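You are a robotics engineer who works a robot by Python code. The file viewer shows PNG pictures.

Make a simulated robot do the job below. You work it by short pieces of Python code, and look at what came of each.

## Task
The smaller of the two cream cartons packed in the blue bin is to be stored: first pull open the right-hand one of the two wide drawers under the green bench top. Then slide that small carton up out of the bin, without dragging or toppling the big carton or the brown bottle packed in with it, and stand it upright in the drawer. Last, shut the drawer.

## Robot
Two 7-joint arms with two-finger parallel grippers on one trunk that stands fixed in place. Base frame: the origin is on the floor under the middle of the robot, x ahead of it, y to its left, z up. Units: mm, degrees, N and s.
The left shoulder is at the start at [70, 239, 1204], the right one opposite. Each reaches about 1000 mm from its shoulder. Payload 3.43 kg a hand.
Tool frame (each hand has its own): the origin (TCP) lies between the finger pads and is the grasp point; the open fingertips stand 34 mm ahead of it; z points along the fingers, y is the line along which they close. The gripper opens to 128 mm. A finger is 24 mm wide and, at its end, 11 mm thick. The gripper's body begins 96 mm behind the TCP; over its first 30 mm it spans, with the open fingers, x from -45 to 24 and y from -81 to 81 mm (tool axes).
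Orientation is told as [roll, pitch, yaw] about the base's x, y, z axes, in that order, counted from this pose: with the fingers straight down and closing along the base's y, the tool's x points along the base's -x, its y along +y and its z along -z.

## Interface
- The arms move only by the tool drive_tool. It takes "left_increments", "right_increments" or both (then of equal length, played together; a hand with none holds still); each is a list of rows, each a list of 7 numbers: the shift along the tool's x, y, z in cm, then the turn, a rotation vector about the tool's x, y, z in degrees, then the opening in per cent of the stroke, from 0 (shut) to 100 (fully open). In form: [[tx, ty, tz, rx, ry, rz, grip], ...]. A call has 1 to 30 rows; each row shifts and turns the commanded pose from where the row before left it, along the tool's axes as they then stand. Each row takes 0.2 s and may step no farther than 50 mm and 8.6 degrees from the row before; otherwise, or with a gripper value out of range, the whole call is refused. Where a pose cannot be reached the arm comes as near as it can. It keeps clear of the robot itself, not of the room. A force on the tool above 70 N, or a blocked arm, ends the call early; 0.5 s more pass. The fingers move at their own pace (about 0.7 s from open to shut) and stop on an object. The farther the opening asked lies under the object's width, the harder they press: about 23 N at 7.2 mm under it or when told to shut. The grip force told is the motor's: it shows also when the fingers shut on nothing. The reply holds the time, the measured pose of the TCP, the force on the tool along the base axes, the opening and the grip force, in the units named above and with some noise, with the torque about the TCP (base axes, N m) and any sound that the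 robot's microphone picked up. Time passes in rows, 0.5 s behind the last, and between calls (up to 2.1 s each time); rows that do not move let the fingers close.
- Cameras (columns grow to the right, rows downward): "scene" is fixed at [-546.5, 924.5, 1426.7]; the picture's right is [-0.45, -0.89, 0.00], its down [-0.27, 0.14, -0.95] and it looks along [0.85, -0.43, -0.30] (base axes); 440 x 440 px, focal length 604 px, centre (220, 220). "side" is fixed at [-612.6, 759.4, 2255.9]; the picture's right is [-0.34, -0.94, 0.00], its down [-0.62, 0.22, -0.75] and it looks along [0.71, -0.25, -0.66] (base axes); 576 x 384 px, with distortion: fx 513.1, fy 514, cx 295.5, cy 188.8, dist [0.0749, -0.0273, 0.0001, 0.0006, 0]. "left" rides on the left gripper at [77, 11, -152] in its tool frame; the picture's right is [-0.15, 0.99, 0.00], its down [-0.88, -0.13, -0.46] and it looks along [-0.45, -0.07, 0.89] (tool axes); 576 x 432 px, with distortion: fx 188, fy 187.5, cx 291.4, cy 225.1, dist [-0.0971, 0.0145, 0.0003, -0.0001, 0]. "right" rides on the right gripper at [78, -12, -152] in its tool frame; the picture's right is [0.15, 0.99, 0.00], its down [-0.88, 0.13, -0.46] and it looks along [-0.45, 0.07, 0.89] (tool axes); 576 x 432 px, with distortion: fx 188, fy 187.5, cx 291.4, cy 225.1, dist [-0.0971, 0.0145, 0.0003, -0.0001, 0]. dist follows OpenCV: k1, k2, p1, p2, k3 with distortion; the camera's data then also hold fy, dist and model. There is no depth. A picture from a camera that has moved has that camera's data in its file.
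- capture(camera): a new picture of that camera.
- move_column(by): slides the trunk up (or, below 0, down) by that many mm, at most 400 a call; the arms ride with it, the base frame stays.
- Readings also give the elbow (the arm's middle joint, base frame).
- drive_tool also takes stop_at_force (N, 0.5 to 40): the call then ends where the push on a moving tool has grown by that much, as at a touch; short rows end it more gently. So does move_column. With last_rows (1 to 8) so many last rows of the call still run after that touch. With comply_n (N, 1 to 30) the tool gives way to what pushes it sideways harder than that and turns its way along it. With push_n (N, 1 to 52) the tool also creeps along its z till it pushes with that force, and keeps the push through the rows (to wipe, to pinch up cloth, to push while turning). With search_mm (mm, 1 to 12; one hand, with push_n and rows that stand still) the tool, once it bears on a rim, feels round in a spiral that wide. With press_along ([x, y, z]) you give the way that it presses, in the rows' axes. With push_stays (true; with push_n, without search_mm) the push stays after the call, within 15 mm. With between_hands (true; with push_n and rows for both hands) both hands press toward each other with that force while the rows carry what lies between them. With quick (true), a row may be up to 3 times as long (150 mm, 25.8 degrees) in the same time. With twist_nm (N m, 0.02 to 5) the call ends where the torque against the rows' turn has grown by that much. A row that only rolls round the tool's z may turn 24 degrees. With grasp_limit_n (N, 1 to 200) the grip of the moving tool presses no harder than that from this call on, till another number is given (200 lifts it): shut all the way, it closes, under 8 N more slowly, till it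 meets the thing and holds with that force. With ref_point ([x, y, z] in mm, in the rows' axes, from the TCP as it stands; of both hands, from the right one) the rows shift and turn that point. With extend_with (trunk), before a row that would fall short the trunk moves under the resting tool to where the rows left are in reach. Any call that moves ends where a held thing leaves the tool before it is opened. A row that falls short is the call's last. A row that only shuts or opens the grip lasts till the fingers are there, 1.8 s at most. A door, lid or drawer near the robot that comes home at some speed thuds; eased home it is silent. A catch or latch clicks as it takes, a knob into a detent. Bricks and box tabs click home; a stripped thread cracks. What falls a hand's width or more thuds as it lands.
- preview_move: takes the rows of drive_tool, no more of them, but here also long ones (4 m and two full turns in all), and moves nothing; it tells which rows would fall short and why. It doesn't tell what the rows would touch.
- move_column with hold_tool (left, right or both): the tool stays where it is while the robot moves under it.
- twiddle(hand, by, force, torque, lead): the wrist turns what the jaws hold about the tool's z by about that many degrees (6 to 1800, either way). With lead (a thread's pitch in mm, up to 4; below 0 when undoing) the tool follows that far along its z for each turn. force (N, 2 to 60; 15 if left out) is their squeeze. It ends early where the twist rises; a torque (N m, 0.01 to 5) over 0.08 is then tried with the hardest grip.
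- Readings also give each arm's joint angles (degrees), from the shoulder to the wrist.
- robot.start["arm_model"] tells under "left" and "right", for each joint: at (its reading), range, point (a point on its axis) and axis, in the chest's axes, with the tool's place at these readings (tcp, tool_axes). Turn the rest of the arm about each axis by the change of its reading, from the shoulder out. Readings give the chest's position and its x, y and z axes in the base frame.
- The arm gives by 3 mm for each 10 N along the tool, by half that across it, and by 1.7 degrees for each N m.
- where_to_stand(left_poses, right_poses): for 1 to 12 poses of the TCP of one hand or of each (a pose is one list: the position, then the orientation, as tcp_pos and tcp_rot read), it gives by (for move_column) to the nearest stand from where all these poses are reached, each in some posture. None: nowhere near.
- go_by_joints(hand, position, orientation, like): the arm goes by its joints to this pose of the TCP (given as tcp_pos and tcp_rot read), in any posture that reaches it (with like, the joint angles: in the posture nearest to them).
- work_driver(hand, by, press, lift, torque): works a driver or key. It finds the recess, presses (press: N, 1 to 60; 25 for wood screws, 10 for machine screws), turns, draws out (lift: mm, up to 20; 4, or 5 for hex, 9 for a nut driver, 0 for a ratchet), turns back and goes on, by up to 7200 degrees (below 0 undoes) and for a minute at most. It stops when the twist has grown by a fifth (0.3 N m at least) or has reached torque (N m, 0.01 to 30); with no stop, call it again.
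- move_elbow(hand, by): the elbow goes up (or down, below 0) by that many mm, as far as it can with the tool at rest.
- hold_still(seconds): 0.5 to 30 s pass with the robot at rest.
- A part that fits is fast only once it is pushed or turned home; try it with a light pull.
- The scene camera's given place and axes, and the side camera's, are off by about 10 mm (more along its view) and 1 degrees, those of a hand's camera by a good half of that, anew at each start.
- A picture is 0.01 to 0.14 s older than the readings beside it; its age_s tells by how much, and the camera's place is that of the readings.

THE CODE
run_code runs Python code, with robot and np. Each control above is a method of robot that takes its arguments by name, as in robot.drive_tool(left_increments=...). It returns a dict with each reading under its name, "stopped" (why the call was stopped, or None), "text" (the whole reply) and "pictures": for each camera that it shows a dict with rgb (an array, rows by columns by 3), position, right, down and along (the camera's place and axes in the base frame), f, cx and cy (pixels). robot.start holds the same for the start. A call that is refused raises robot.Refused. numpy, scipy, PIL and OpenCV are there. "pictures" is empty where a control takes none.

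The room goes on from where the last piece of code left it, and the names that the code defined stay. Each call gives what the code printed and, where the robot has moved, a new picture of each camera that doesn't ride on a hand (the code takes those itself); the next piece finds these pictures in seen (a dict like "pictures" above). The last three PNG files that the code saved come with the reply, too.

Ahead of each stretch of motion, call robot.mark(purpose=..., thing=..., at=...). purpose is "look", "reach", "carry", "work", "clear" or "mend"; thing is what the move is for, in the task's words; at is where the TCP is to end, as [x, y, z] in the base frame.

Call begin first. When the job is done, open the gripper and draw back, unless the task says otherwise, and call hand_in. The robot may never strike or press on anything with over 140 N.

Request:
begin()

```text
The code runs in /workdir/runs/start0.
t: 0.0
left_tcp_pos: [502.0, 492.6, 1208.2]
left_tcp_rot: [-0.1, 0.0, 0.0]
left_ft_force: [0.3, 0.2, -0.1]
left_wrist_torque: [0.04, 0.01, 0.0]
left_grip_width: 127.8
left_grip_force: 0.0
left_joint angles: [-16.5, 124.9, 23.4, 98.9, 123.3, -87.9, 20.6]
left_elbow: [170.6, 584.6, 1439.9]
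right_tcp_pos: [731.0, -75.8, 1157.9]
right_tcp_rot: [-0.1, 0.0, -0.1]
right_ft_force: [0.0, -0.6, -0.5]
right_wrist_torque: [-0.03, 0.02, -0.04]
right_grip_width: 127.9
right_grip_force: 0.0
right_joint angles: [104.5, 12.1, -85.8, 58.2, -81.6, 103.4, -132.4]
right_elbow: [480.6, -297.1, 1314.9]
trunk travel left (down, up): [-684.0, 256.0]
chest position: [5.2, 1.3, 1203.4]
chest axes: [[1.0, 0.0, -0.004], [0.0, 1.0, -0.0016], [0.004, 0.0016, 1.0]]
at 0 s; pictures: scene, side
```

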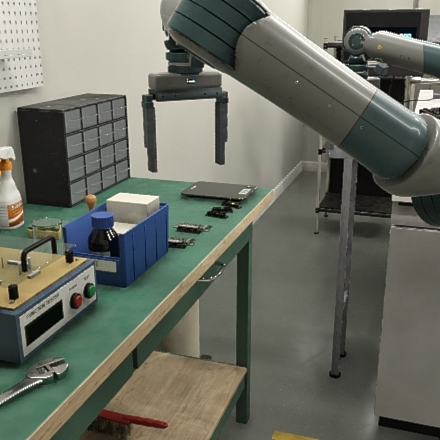

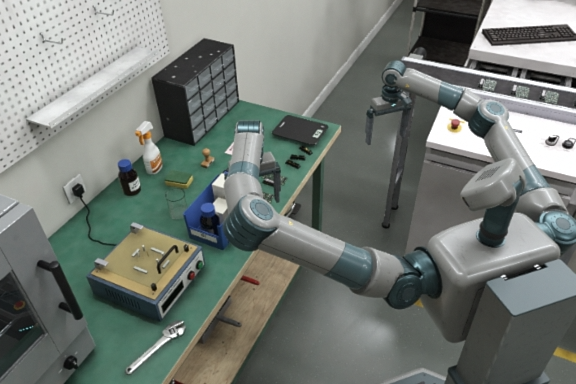

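```python
from PIL import Image
import cv2, json
print(robot.start.keys())
print(robot.start['arm_model'])
for k,v in robot.start['pictures'].items():
    print(k,{a:b for a,b in v.items() if a!='rgb'})
def save(p,name,s=2,box=None):
    im=Image.fromarray(p['rgb'])
    if box: im=im.crop(box)
    im=im.resize((int(im.width*s),int(im.height*s)),Image.LANCZOS); im.save(name)
L0=robot.capture(camera='left')['pictures']['left']
R0=robot.capture(camera='right')['pictures']['right']
print({a:b for a,b in L0.items() if a!='rgb'})
save(L0,'l0.png');save(R0,'r0.png')
S0=robot.start['pictures']['scene'];D0=robot.start['pictures']['side']
save(S0,'s0.png',2.5)
```

```text
dict_keys(['stopped', 'text', 't', 'left_tcp_pos', 'left_tcp_rot', 'left_ft_force', 'left_wrist_torque', 'left_grip_width', 'left_grip_force', 'left_joint angles', 'left_elbow', 'right_tcp_pos', 'right_tcp_rot', 'right_ft_force', 'right_wrist_torque', 'right_grip_width', 'right_grip_force', 'right_joint angles', 'right_elbow', 'trunk travel left (down, up)', 'chest position', 'chest axes', 'pictures', 'arm_model'])
{'left': {'at': [-16.53, 124.87, 23.39, 98.88, 123.26, -87.87, 20.6], 'range': [[-66.0, 170.0], [-23.0, 147.0], [-147.0, 147.0], [2.0, 144.0], [-164.0, 164.0], [-115.0, 115.0], [-172.0, 172.0]], 'point': [[65.1, 161.4, 0.9], [65.1, 237.6, 1.0], [85.8, 342.9, 71.7], [165.6, 581.3, 238.4], [276.5, 568.7, 253.1], [490.7, 488.4, 246.1], [491.1, 488.5, 191.1]], 'axis': [[0.0, -1.0, -0.0016], [0.9598, 0.0004, -0.2806], [-0.1605, -0.8196, -0.5501], [0.1697, 0.5261, -0.8333], [-0.9359, 0.3509, 0.0309], [-0.3512, -0.9363, -0.0046], [-0.0075, -0.002, 1.0]], 'slides': [False, False, False, False, False, False, False], 'tcp': [492.5, 488.9, 10.1], 'tool_axes': [[-1.0, -0.0006, -0.0076], [-0.0007, 1.0, 0.002], [0.0075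, 0.002, -1.0]]}, 'right': {'at': [104.5, 12.14, -85.83, 58.2, -81.64, 103.36, -132.42], 'range': [[-66.0, 170.0], [-23.0, 147.0], [-147.0, 147.0], [2.0, 144.0], [-164.0, 164.0], [-115.0, 115.0], [-172.0, 172.0]], 'point': [[65.1, -165.2, 0.4], [65.1, -241.3, 0.3], [186.6, -268.4, 32.2], [476.2, -299.8, 110.7], [569.8, -245.1, 141.0], [719.7, -80.9, 195.3], [720.1, -80.8, 140.3]], 'axis': [[0.0, -1.0, -0.0016], [0.2543, 0.0015, -0.9671], [0.9455, -0.2107, 0.2483], [-0.2684, -0.0726, 0.9606], [0.6549, 0.7175, 0.2372], [-0.7379, 0.6749, -0.0039], [0.0071, 0.002, -1.0]], 'slides': [False, False, False, False, False, False, False], 'tcp': [721.4, -80.4, -40.7], 'tool_axes': [[-1.0, 0.0003, -0.0071], [0.0003, 1.0, 0.002], [0.0071, 0.002, -1.0]]}}
scene {'position': array([-546.5,  924.5, 1426.7]), 'right': array([-0.4528, -0.8916,  0.    ]), 'down': array([-0.2691,  0.1366, -0.9534]), 'along': array([ 0.8501, -0.4316, -0.3018]), 'f': 604.4, 'cx': 220.0, 'cy': 220.0, 'age_s': 0.084}
right {'position': array([ 651.9,  -88.7, 1309.4]), 'right': array([-1.460e-01,  9.893e-01, -9.000e-04]), 'down': array([0.8812, 0.1304, 0.4544]), 'along': array([ 0.4496,  0.0655, -0.8907]), 'f': 188.0, 'cx': 291.4, 'cy': 225.1, 'fy': 187.5, 'dist': array([-0.0971,  0.0145,  0.0003, -0.0001,  0.    ]), 'model': 'radial', 'age_s': 0.042}
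left {'position': array([ 424.2,  504.2, 1359.8]), 'right': array([ 1.465e-01,  9.892e-01, -7.000e-04]), 'down': array([ 0.881 , -0.1301,  0.455 ]), 'along': array([ 0.45  , -0.0673, -0.8905]), 'f': 188.0, 'cx': 291.4, 'cy': 225.1, 'fy': 187.5, 'dist': array([-0.0971,  0.0145,  0.0003, -0.0001,  0.    ]), 'model': 'radial', 'age_s': 0.017}
side {'position': array([-612.6,  759.4, 2255.9]), 'right': array([-0.3364, -0.9417,  0.    ]), 'down': array([-0.6237,  0.2228, -0.7492]), 'along': array([ 0.7056, -0.252 , -0.6623]), 'f': 513.1, 'cx': 295.5, 'cy': 188.8, 'fy': 514.0, 'dist': array([ 0.0749, -0.0273,  0.0001,  0.0006,  0.    ]), 'model': 'radial', 'age_s': 0.112}
{'position': array([ 424.2,  504.2, 1359.8]), 'right': array([ 1.465e-01,  9.892e-01, -7.000e-04]), 'down': array([ 0.881 , -0.1301,  0.455 ]), 'along': array([ 0.45  , -0.0673, -0.8905]), 'f': 188.0, 'cx': 291.4, 'cy': 225.1, 'fy': 187.5, 'dist': array([-0.0971,  0.0145,  0.0003, -0.0001,  0.    ]), 'model': 'radial', 'age_s': 0.017}
at 0 s; pictures: l0.png, r0.png, s0.png
```

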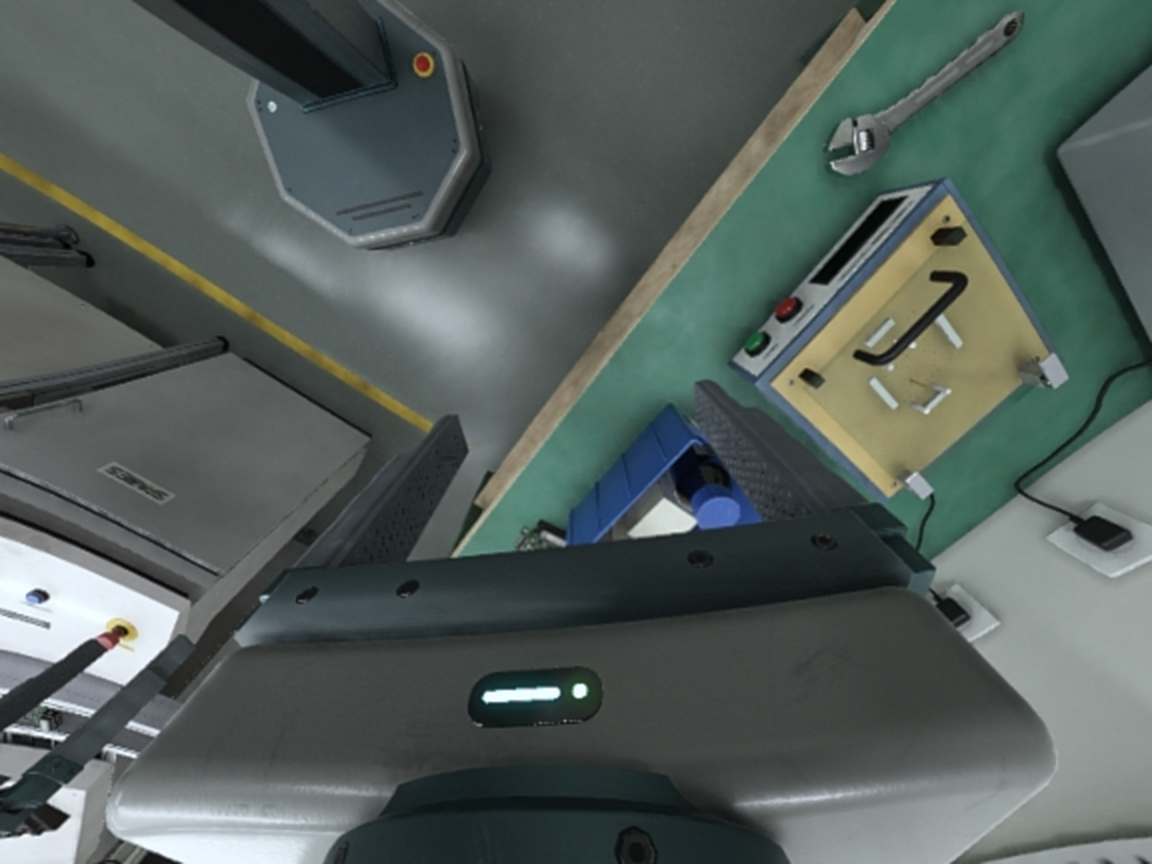

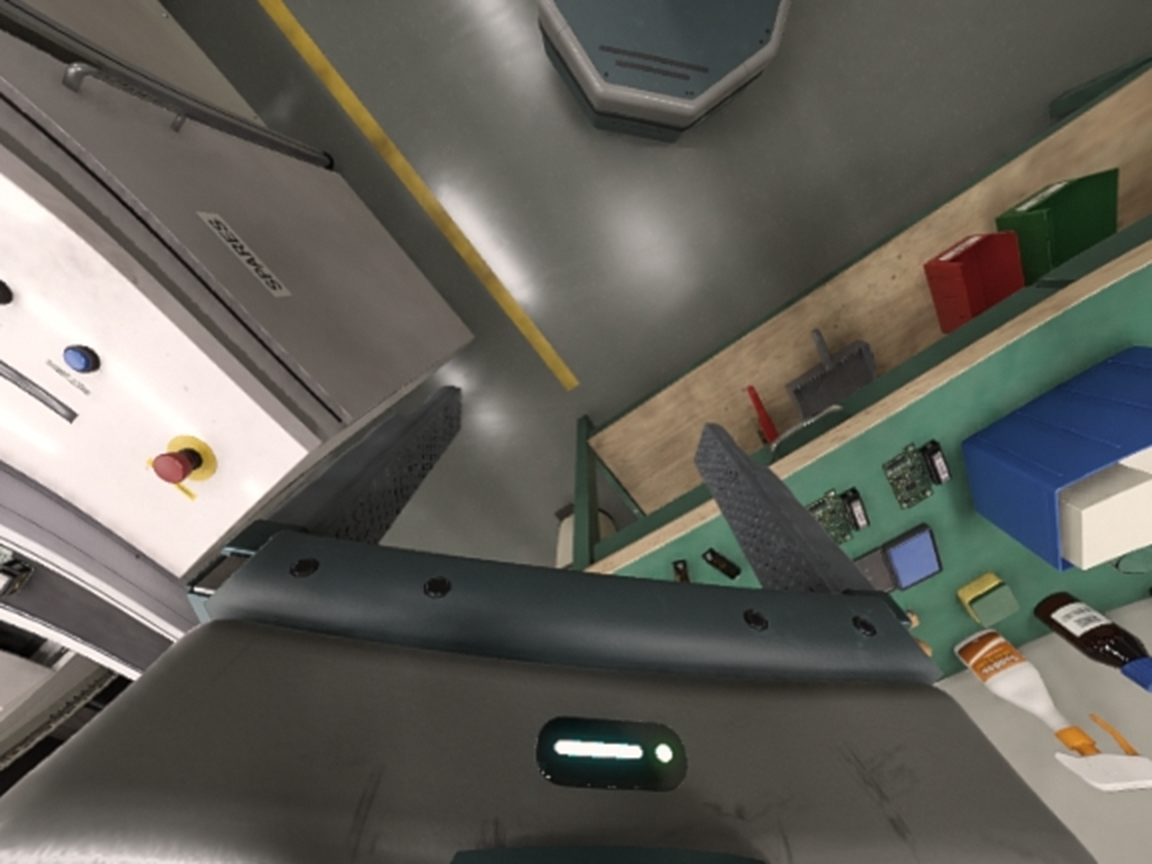

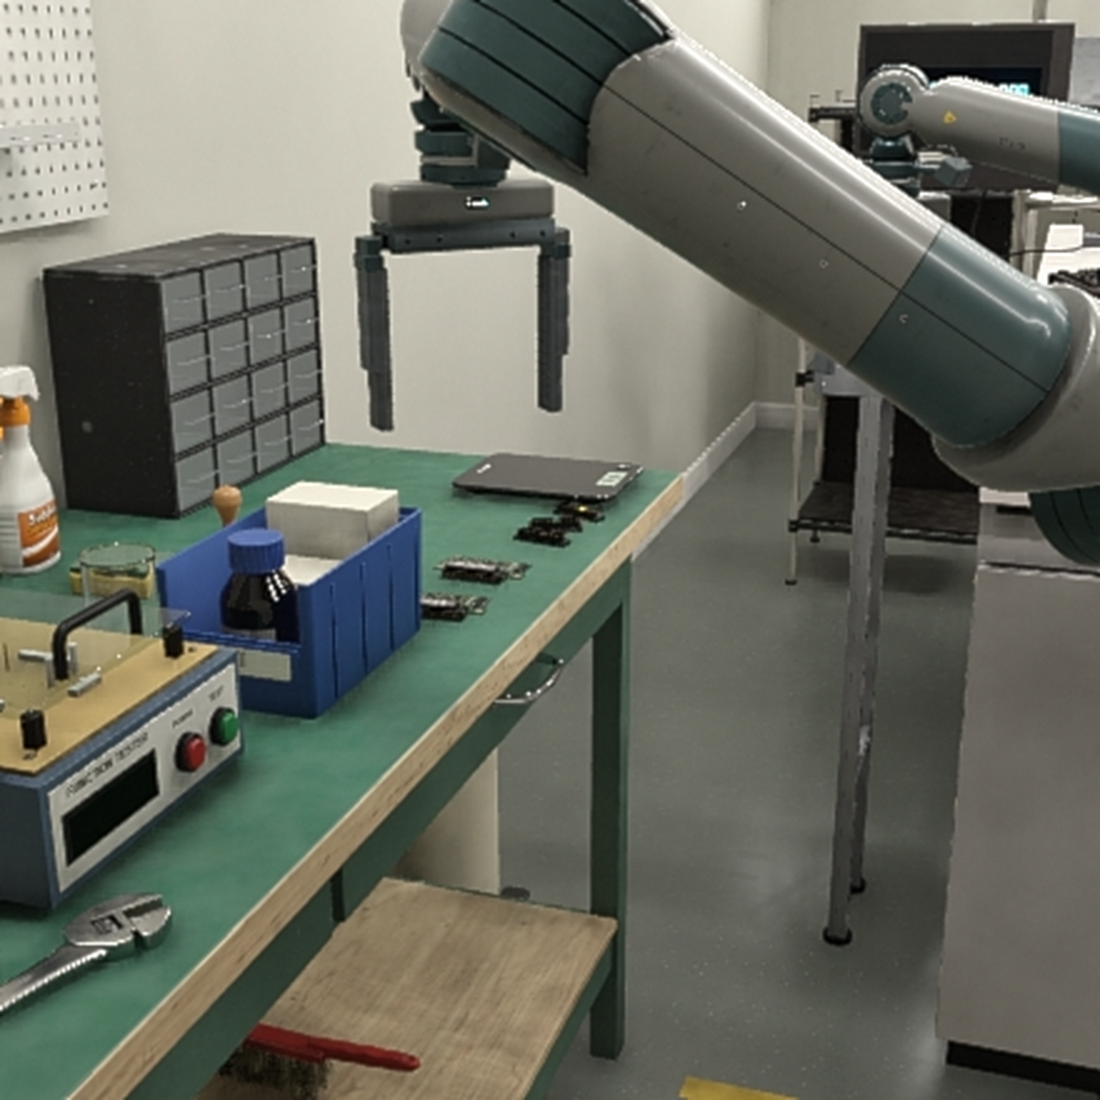

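```python
from PIL import ImageDraw
from scipy.spatial.transform import Rotation as Rot
from scipy.optimize import least_squares
def Kd(p):
    K=np.array([[p['f'],0,p['cx']],[0,p.get('fy',p['f']),p['cy']],[0,0,1.]])
    return K,np.array(p.get('dist',np.zeros(5)),float)
def RC(p): return np.array([p['right'],p['down'],p['along']],float)
def ray(p,uv):
    K,d=Kd(p)
    n=cv2.undistortPointsIter(np.array([[uv]],float),K,d,None,None,(3,100,1e-10))[0,0]
    v=RC(p).T@np.array([n[0],n[1],1]); return np.array(p['position'],float),v/np.linalg.norm(v)
def proj(p,X):
    K,d=Kd(p); X=np.atleast_2d(np.array(X,float))
    Xc=(X-np.array(p['position']))@RC(p).T
    return cv2.projectPoints(Xc,np.zeros(3),np.zeros(3),K,d)[0][:,0,:].squeeze()
def onz(p,uv,z):
    o,v=ray(p,uv); return o+v*(z-o[2])/v[2]
def tri(*obs):
    A=np.zeros((3,3));b=np.zeros(3)
    rs=[ray(p,uv) for p,uv in obs]
    for o,v in rs:
        M=np.eye(3)-np.outer(v,v);A+=M;b+=M@o
    X=np.linalg.solve(A,b)
    return X.round(1),[round(float(np.linalg.norm(np.cross(X-o,v))),1) for o,v in rs]
def zoom(p,box,name,s=6,step=10,pts=None,gamma=1.0):
    rgb=p['rgb']
    if gamma!=1: rgb=(255*(rgb/255.)**gamma).astype(np.uint8)
    im=Image.fromarray(rgb).crop(box); im=im.resize((im.width*s,im.height*s),Image.BICUBIC)
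    d=ImageDraw.Draw(im)
    for x in range((box[0]//step+1)*step,box[2],step):
        X=(x-box[0]+.5)*s; d.line([X,0,X,8],fill='yellow'); d.text((X-8,10),str(x),fill='yellow')
        for y in range((box[1]//step+1)*step,box[3],step):
            Y=(y-box[1]+.5)*s; d.point([X,Y],fill='yellow');d.point([X+1,Y],fill='red')
    for y in range((box[1]//step+1)*step,box[3],step):
        Y=(y-box[1]+.5)*s; d.line([0,Y,8,Y],fill='yellow'); d.text((10,Y-5),str(y),fill='yellow')
    if pts is not None:
        for q in np.atleast_2d(pts):
            X=(q[0]-box[0]+.5)*s;Y=(q[1]-box[1]+.5)*s; d.ellipse([X-3,Y-3,X+3,Y+3],outline='magenta')
    im.save(name)
def avg(cam,n=6):
    ps=[robot.capture(camera=cam)['pictures'][cam] for _ in range(n)]
    p=dict(ps[-1]); p['rgb']=np.mean([q['rgb'].astype(float) for q in ps],0).round().astype(np.uint8); return p
S0=avg('scene');D0=avg('side');R0=avg('right');L0=avg('left')
zoom(S0,(50,170,290,330),'a.png',5)
zoom(D0,(160,100,360,290),'b.png',6)
zoom(R0,(280,100,576,320),'c.png',4,20)
print(robot.capture(camera='left')['text'])
```

```text
taken
at 0 s; pictures: a.png, b.png, c.png
```

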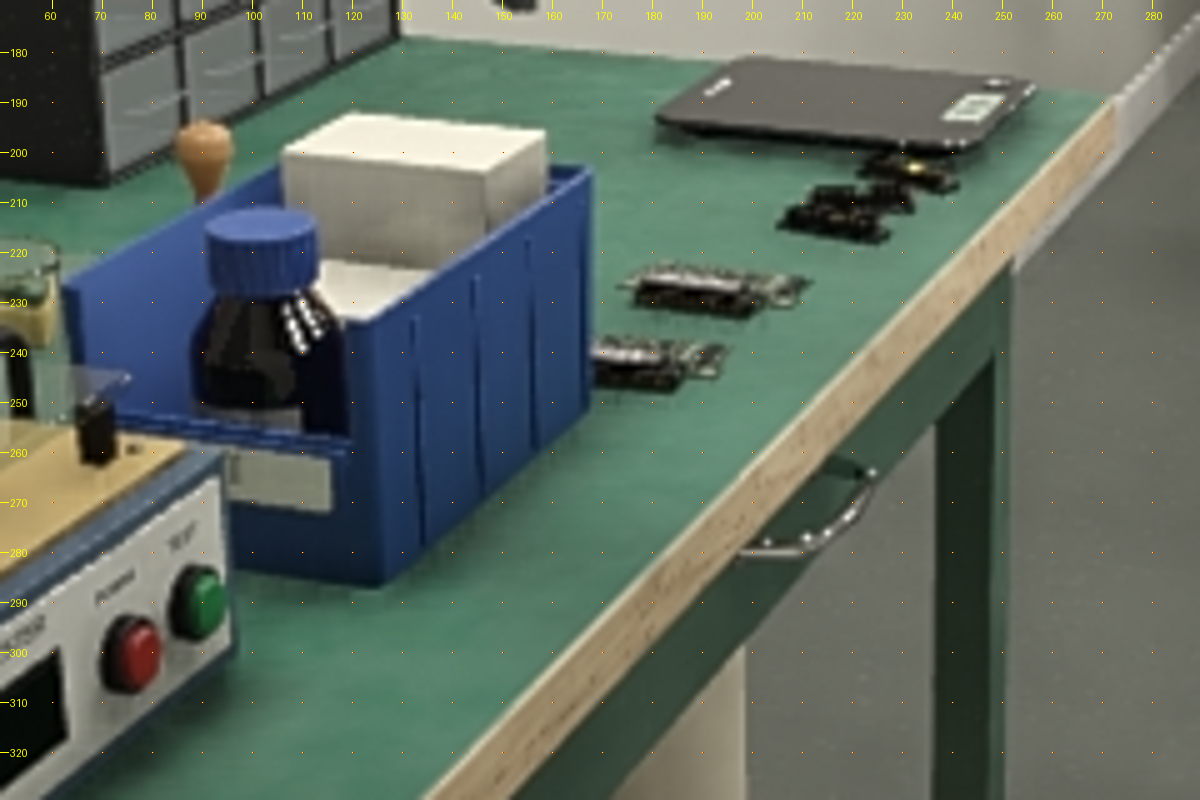

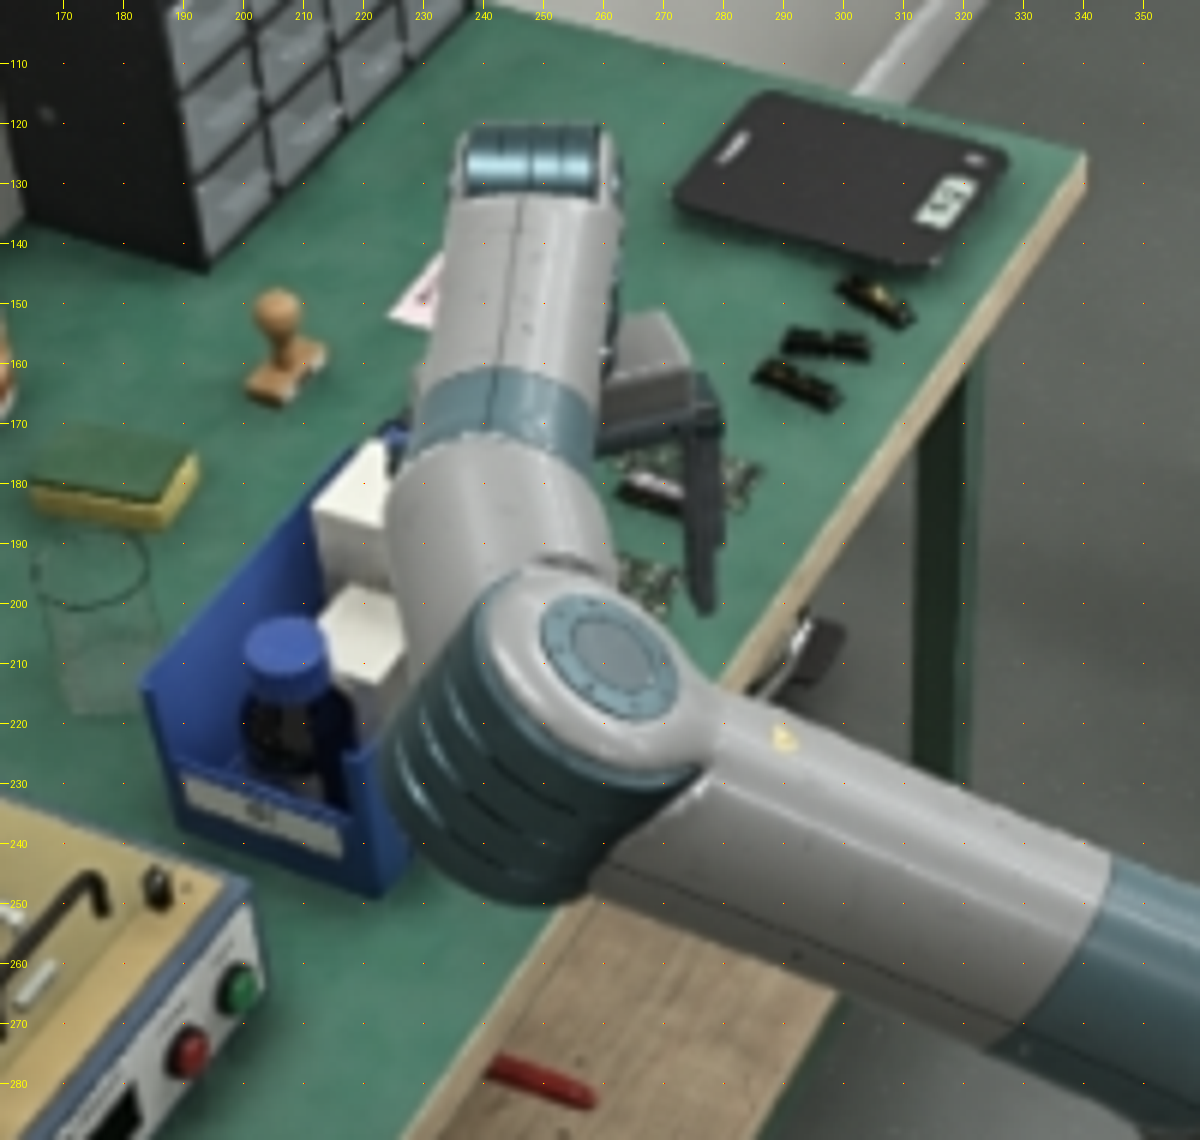

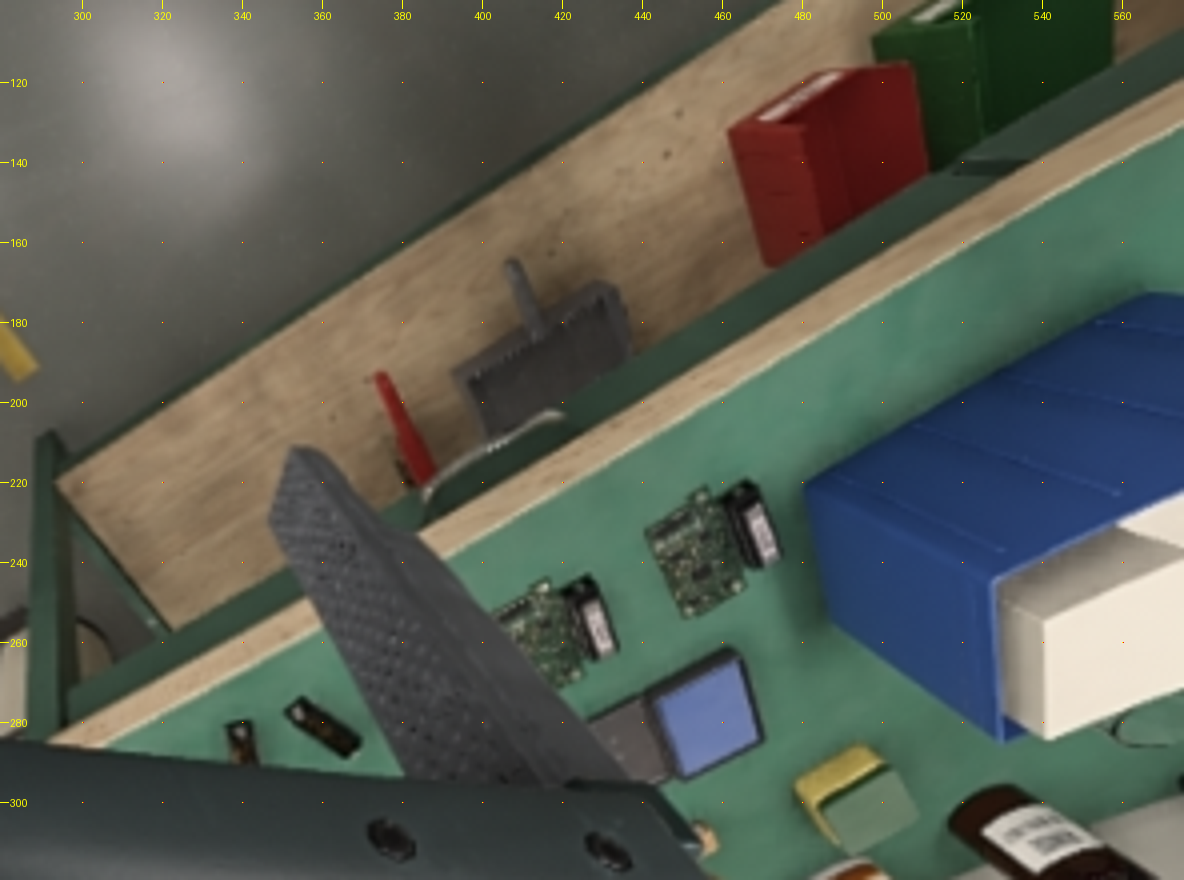

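```python
zoom(L0,(220,120,460,300),'a.png',5)
zoom(S0,(0,220,260,440),'b.png',4,20,gamma=0.7)
zoom(D0,(60,200,330,384),'c.png',4,20,gamma=0.7)
print('green btn',tri((S0,(90.5,290)),(D0,(199.5,264.7)),(L0,(377,171.5))))
print('red btn',tri((S0,(77,300.5)),(D0,(191.5,275)),(L0,(392.5,154))))
print('bench corner',tri((S0,(272.5,188.5)),(D0,(340.3,124.8))))
print('bin front right bottom',tri((S0,(125.5,287)),(D0,(223,249)),(L0,(335,202))))
print('bin back right bottom',tri((S0,(167.5,250)),(R0,(480.5,221.5)),(L0,(284.5,256))))
print('bin back right top',tri((S0,(167.5,203)),(R0,(528,244.5))))
print('cap',tri((S0,(102,214.3)),(D0,(207,207)),(L0,(359,256.5))))
print('handle',tri((S0,(219,273)),(R0,(401,211.5)),(D0,(291,208))))
print('big top back right',tri((S0,(158.6,195.7)),(R0,(540.5,254))))
print('big top back left',tri((S0,(120,192)),(R0,(541,284)),(D0,(221,173))))
```

```text
green btn (array([526.1, 675.2, 949.8]), [14.1, 11.1, 3.1])
red btn (array([493.3, 708.7, 948.7]), [13.1, 10.4, 2.7])
bench corner (array([1133.2, -101.6,  922.7]), [22.0, 22.0])
bin front right bottom (array([599.7, 584. , 910.6]), [16.1, 10.5, 5.7])
bin back right bottom (array([759.5, 422.2, 908.3]), [14.5, 11.3, 13.7])
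bin back right top (array([ 759.9,  406.5, 1032.3]), [6.4, 6.4])
cap (array([ 669.9,  604.8, 1054.6]), [15.2, 14.2, 1.5])
handle (array([808.7, 258.3, 809.3]), [19.3, 5.1, 14.5])
big top back right (array([ 769.8,  424.2, 1049.6]), [5.5, 5.5])
big top back left (array([ 846. ,  511.5, 1047.5]), [17.7, 3.1, 17.1])
at 0 s; pictures: a.png, b.png, c.png
```

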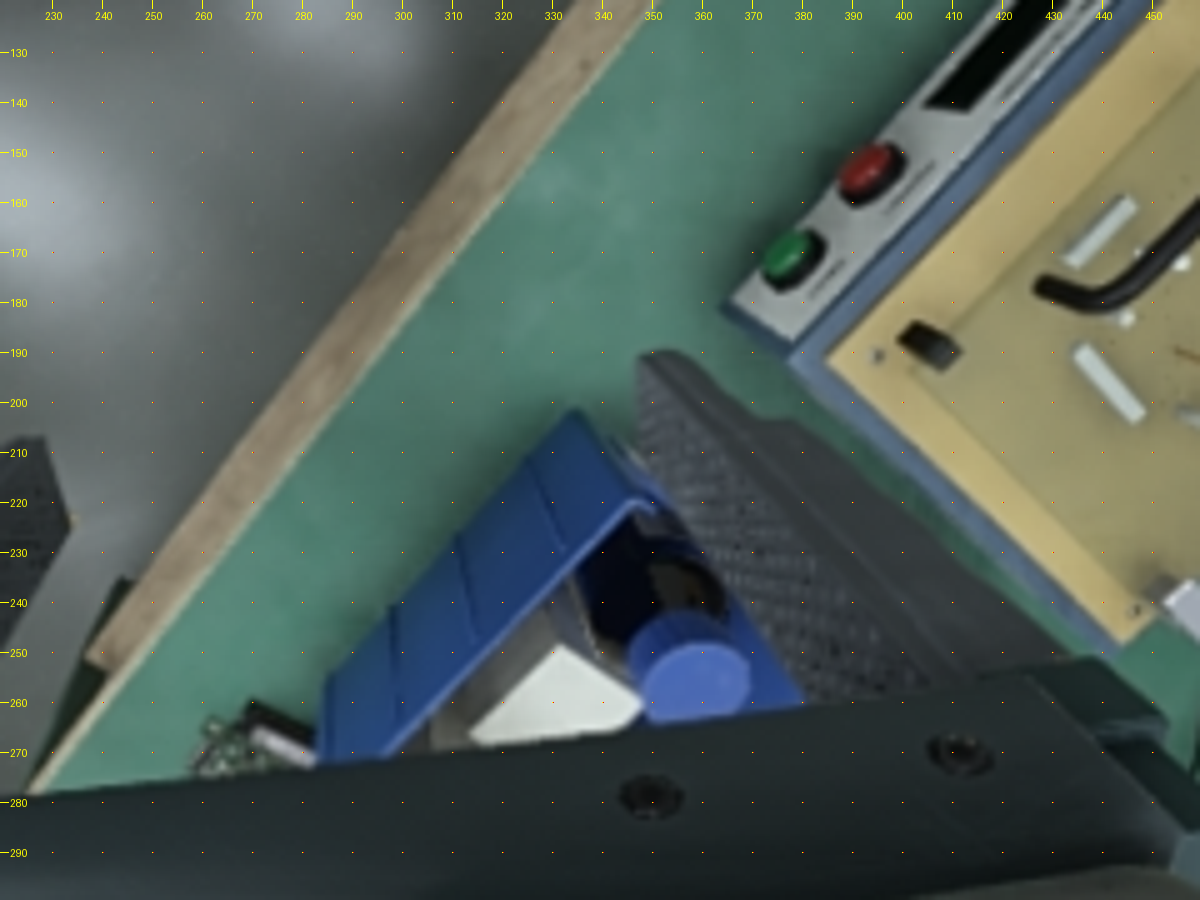

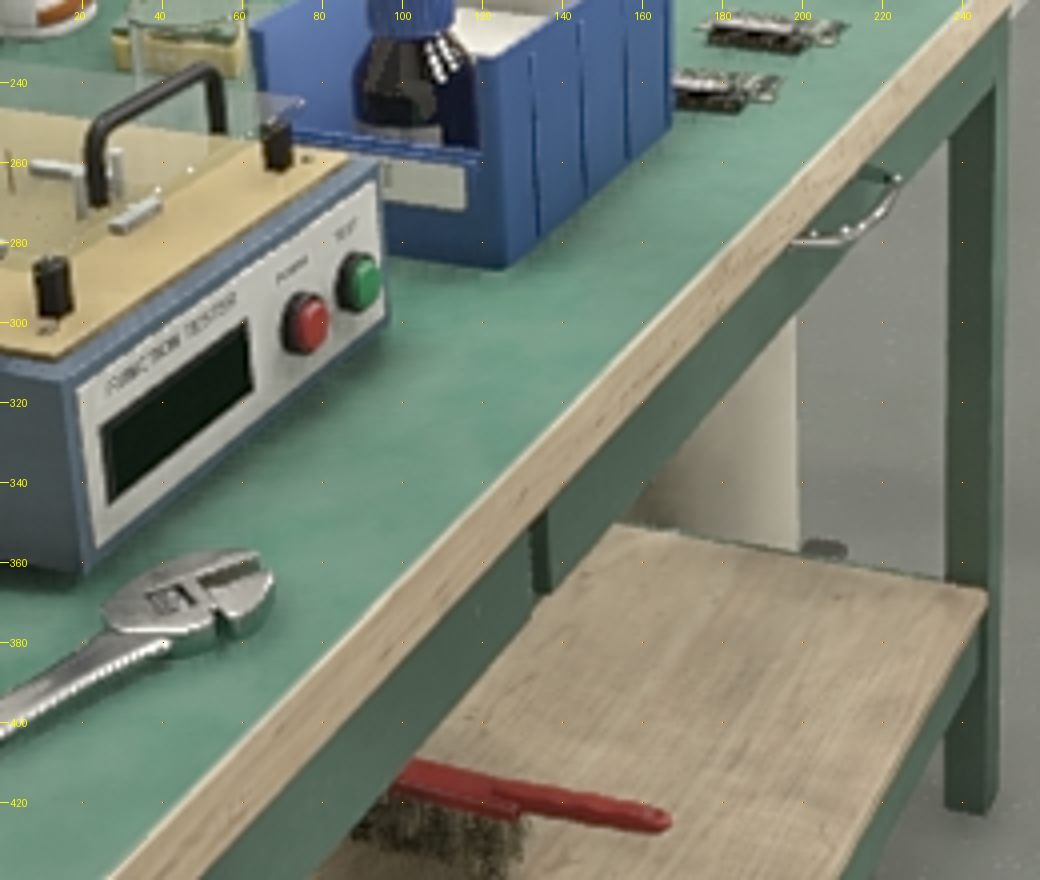

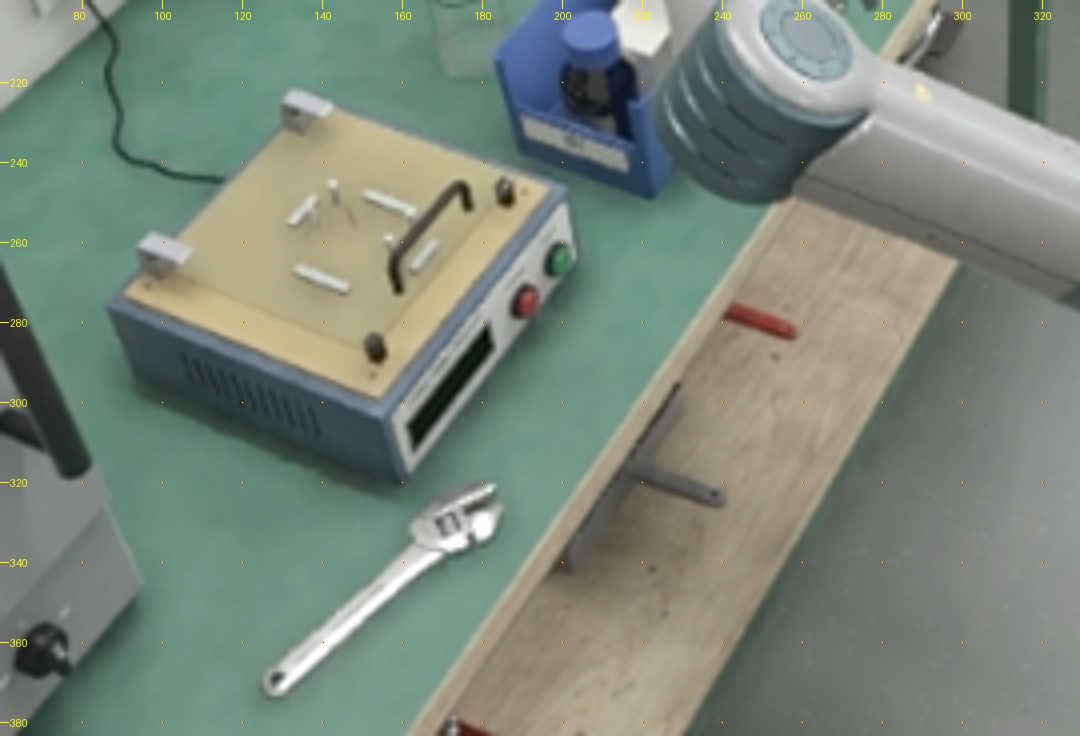

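```python
R0m=np.diag([-1.,1,-1])
def Rm(rpy): return Rot.from_euler('xyz',rpy,degrees=True).as_matrix()@R0m
def rpy(R): return Rot.from_matrix(R@R0m.T).as_euler('xyz',degrees=True)
st=robot.start
def tips(st,h):
    p=np.array(st[h+'_tcp_pos']);R=Rm(st[h+'_tcp_rot']);w=st[h+'_grip_width']/2
    return np.array([p+R@np.array([x,s*(w+y),34]) for s in(1,-1) for x in(12,-12) for y in(0,11)])
zoom(S0,(130,60,240,185),'a.png',8,pts=proj(S0,tips(st,'left')))
zoom(D0,(240,55,420,215),'b.png',6,pts=np.vstack([proj(D0,tips(st,'left')),proj(D0,tips(st,'right'))]))
zoom(R0,(180,170,420,300),'c1.png',5,pts=proj(R0,tips(st,'right')),gamma=.7)
zoom(L0,(180,170,420,300),'c2.png',5,pts=proj(L0,tips(st,'left')),gamma=.7)
def stack(names,out,horiz=False):
    ims=[Image.open(n) for n in names]
    if horiz:
        im=Image.new('RGB',(sum(i.width for i in ims),max(i.height for i in ims)));o=0
        for i in ims: im.paste(i,(o,0));o+=i.width
    else:
        im=Image.new('RGB',(max(i.width for i in ims),sum(i.height for i in ims)));o=0
        for i in ims: im.paste(i,(0,o));o+=i.height
    import os
    for n in names: os.remove(n)
    im.save(out)
stack(['c1.png','c2.png'],'c.png')
```

```text
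at 0 s; pictures: a.png, b.png, c.png
```

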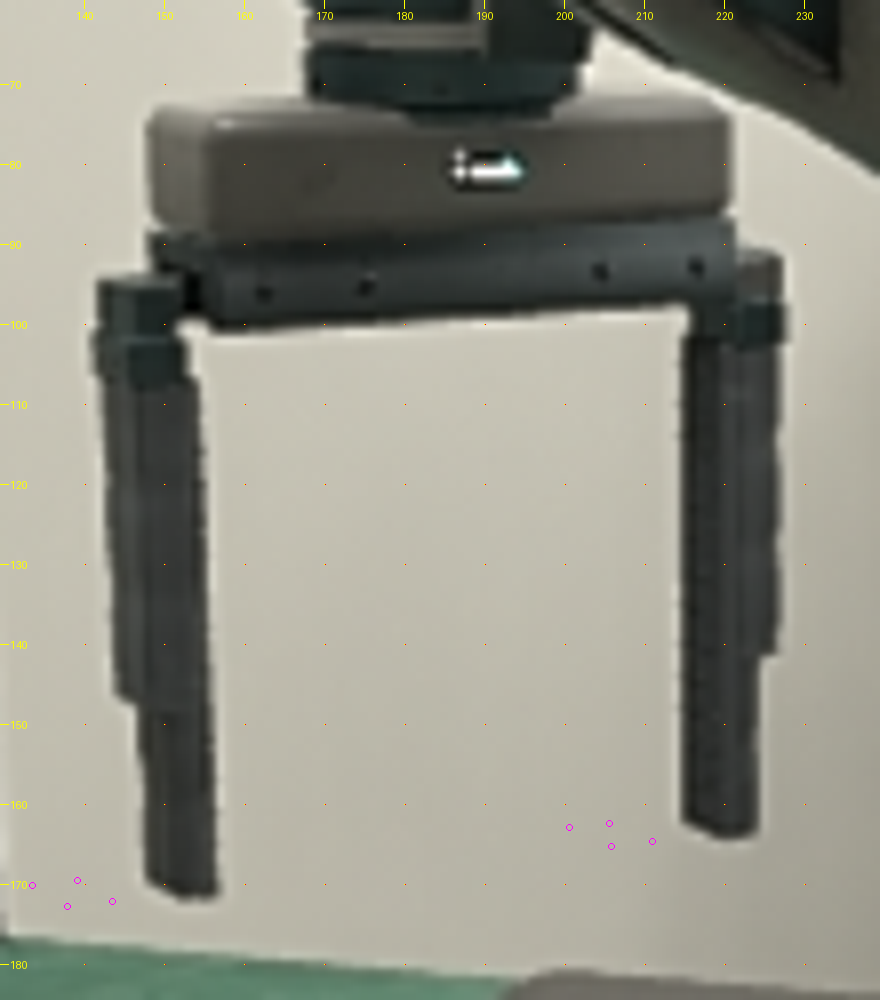

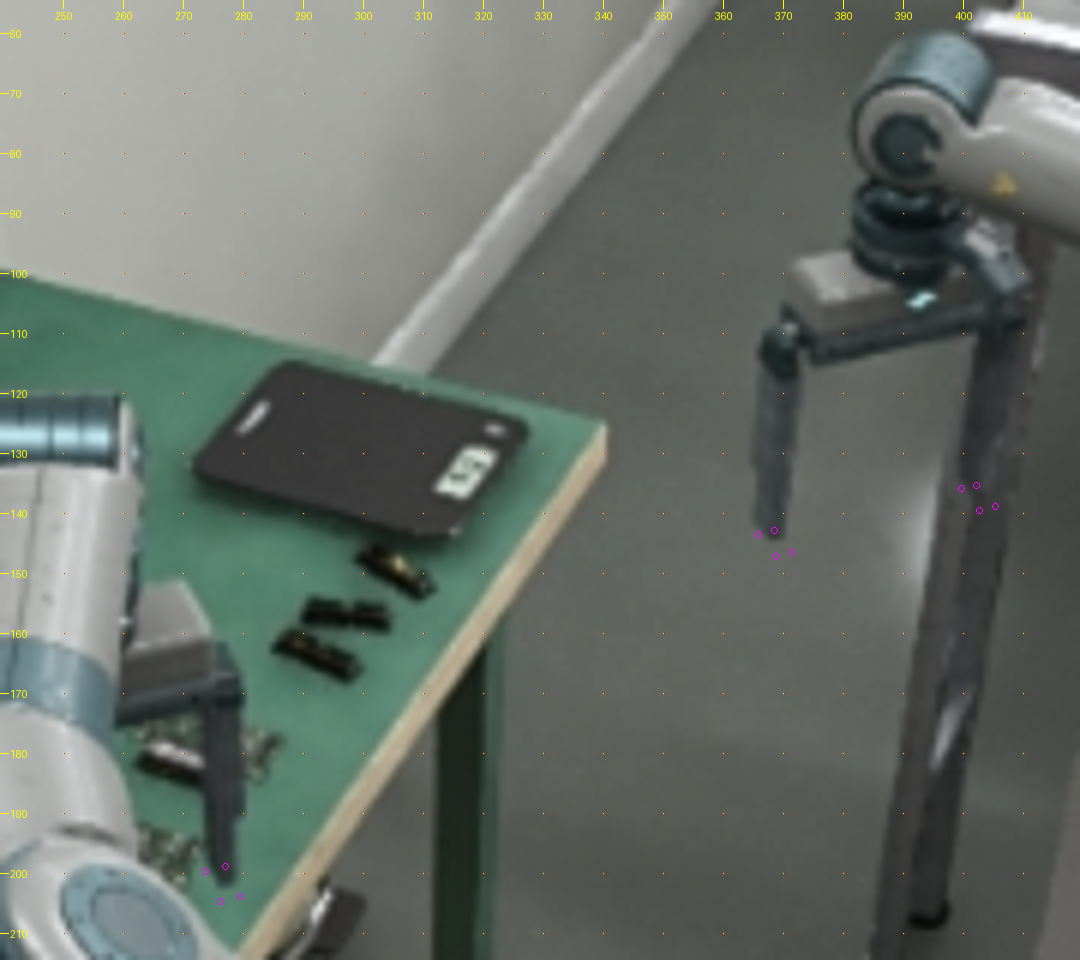

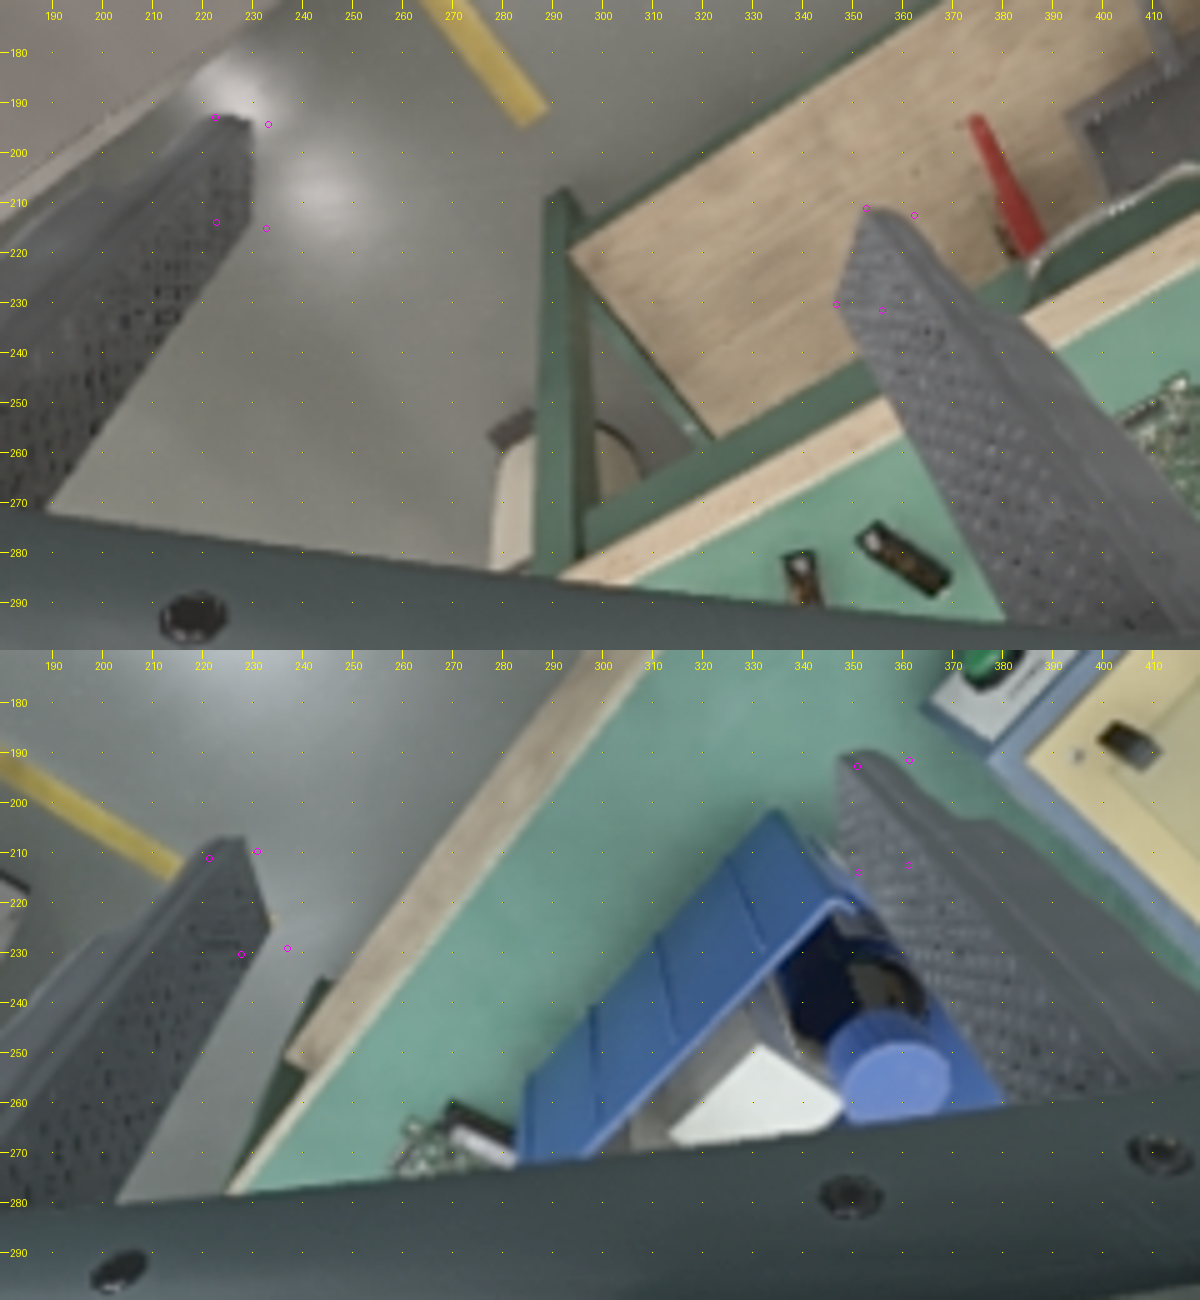

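```python
zoom(L0,(340,0,576,300),'a.png',4,10,gamma=.8)
zoom(R0,(130,260,450,330),'c1.png',4,gamma=.6)
zoom(L0,(130,250,450,320),'c2.png',4,gamma=.6)
zoom(S0,(130,340,440,440),'c3.png',4,gamma=.7)
stack(['c1.png','c2.png','c3.png'],'b.png')
zoom(D0,(280,180,480,384),'c.png',5,gamma=.8)
```

```text
at 0 s; pictures: a.png, b.png, c.png
```

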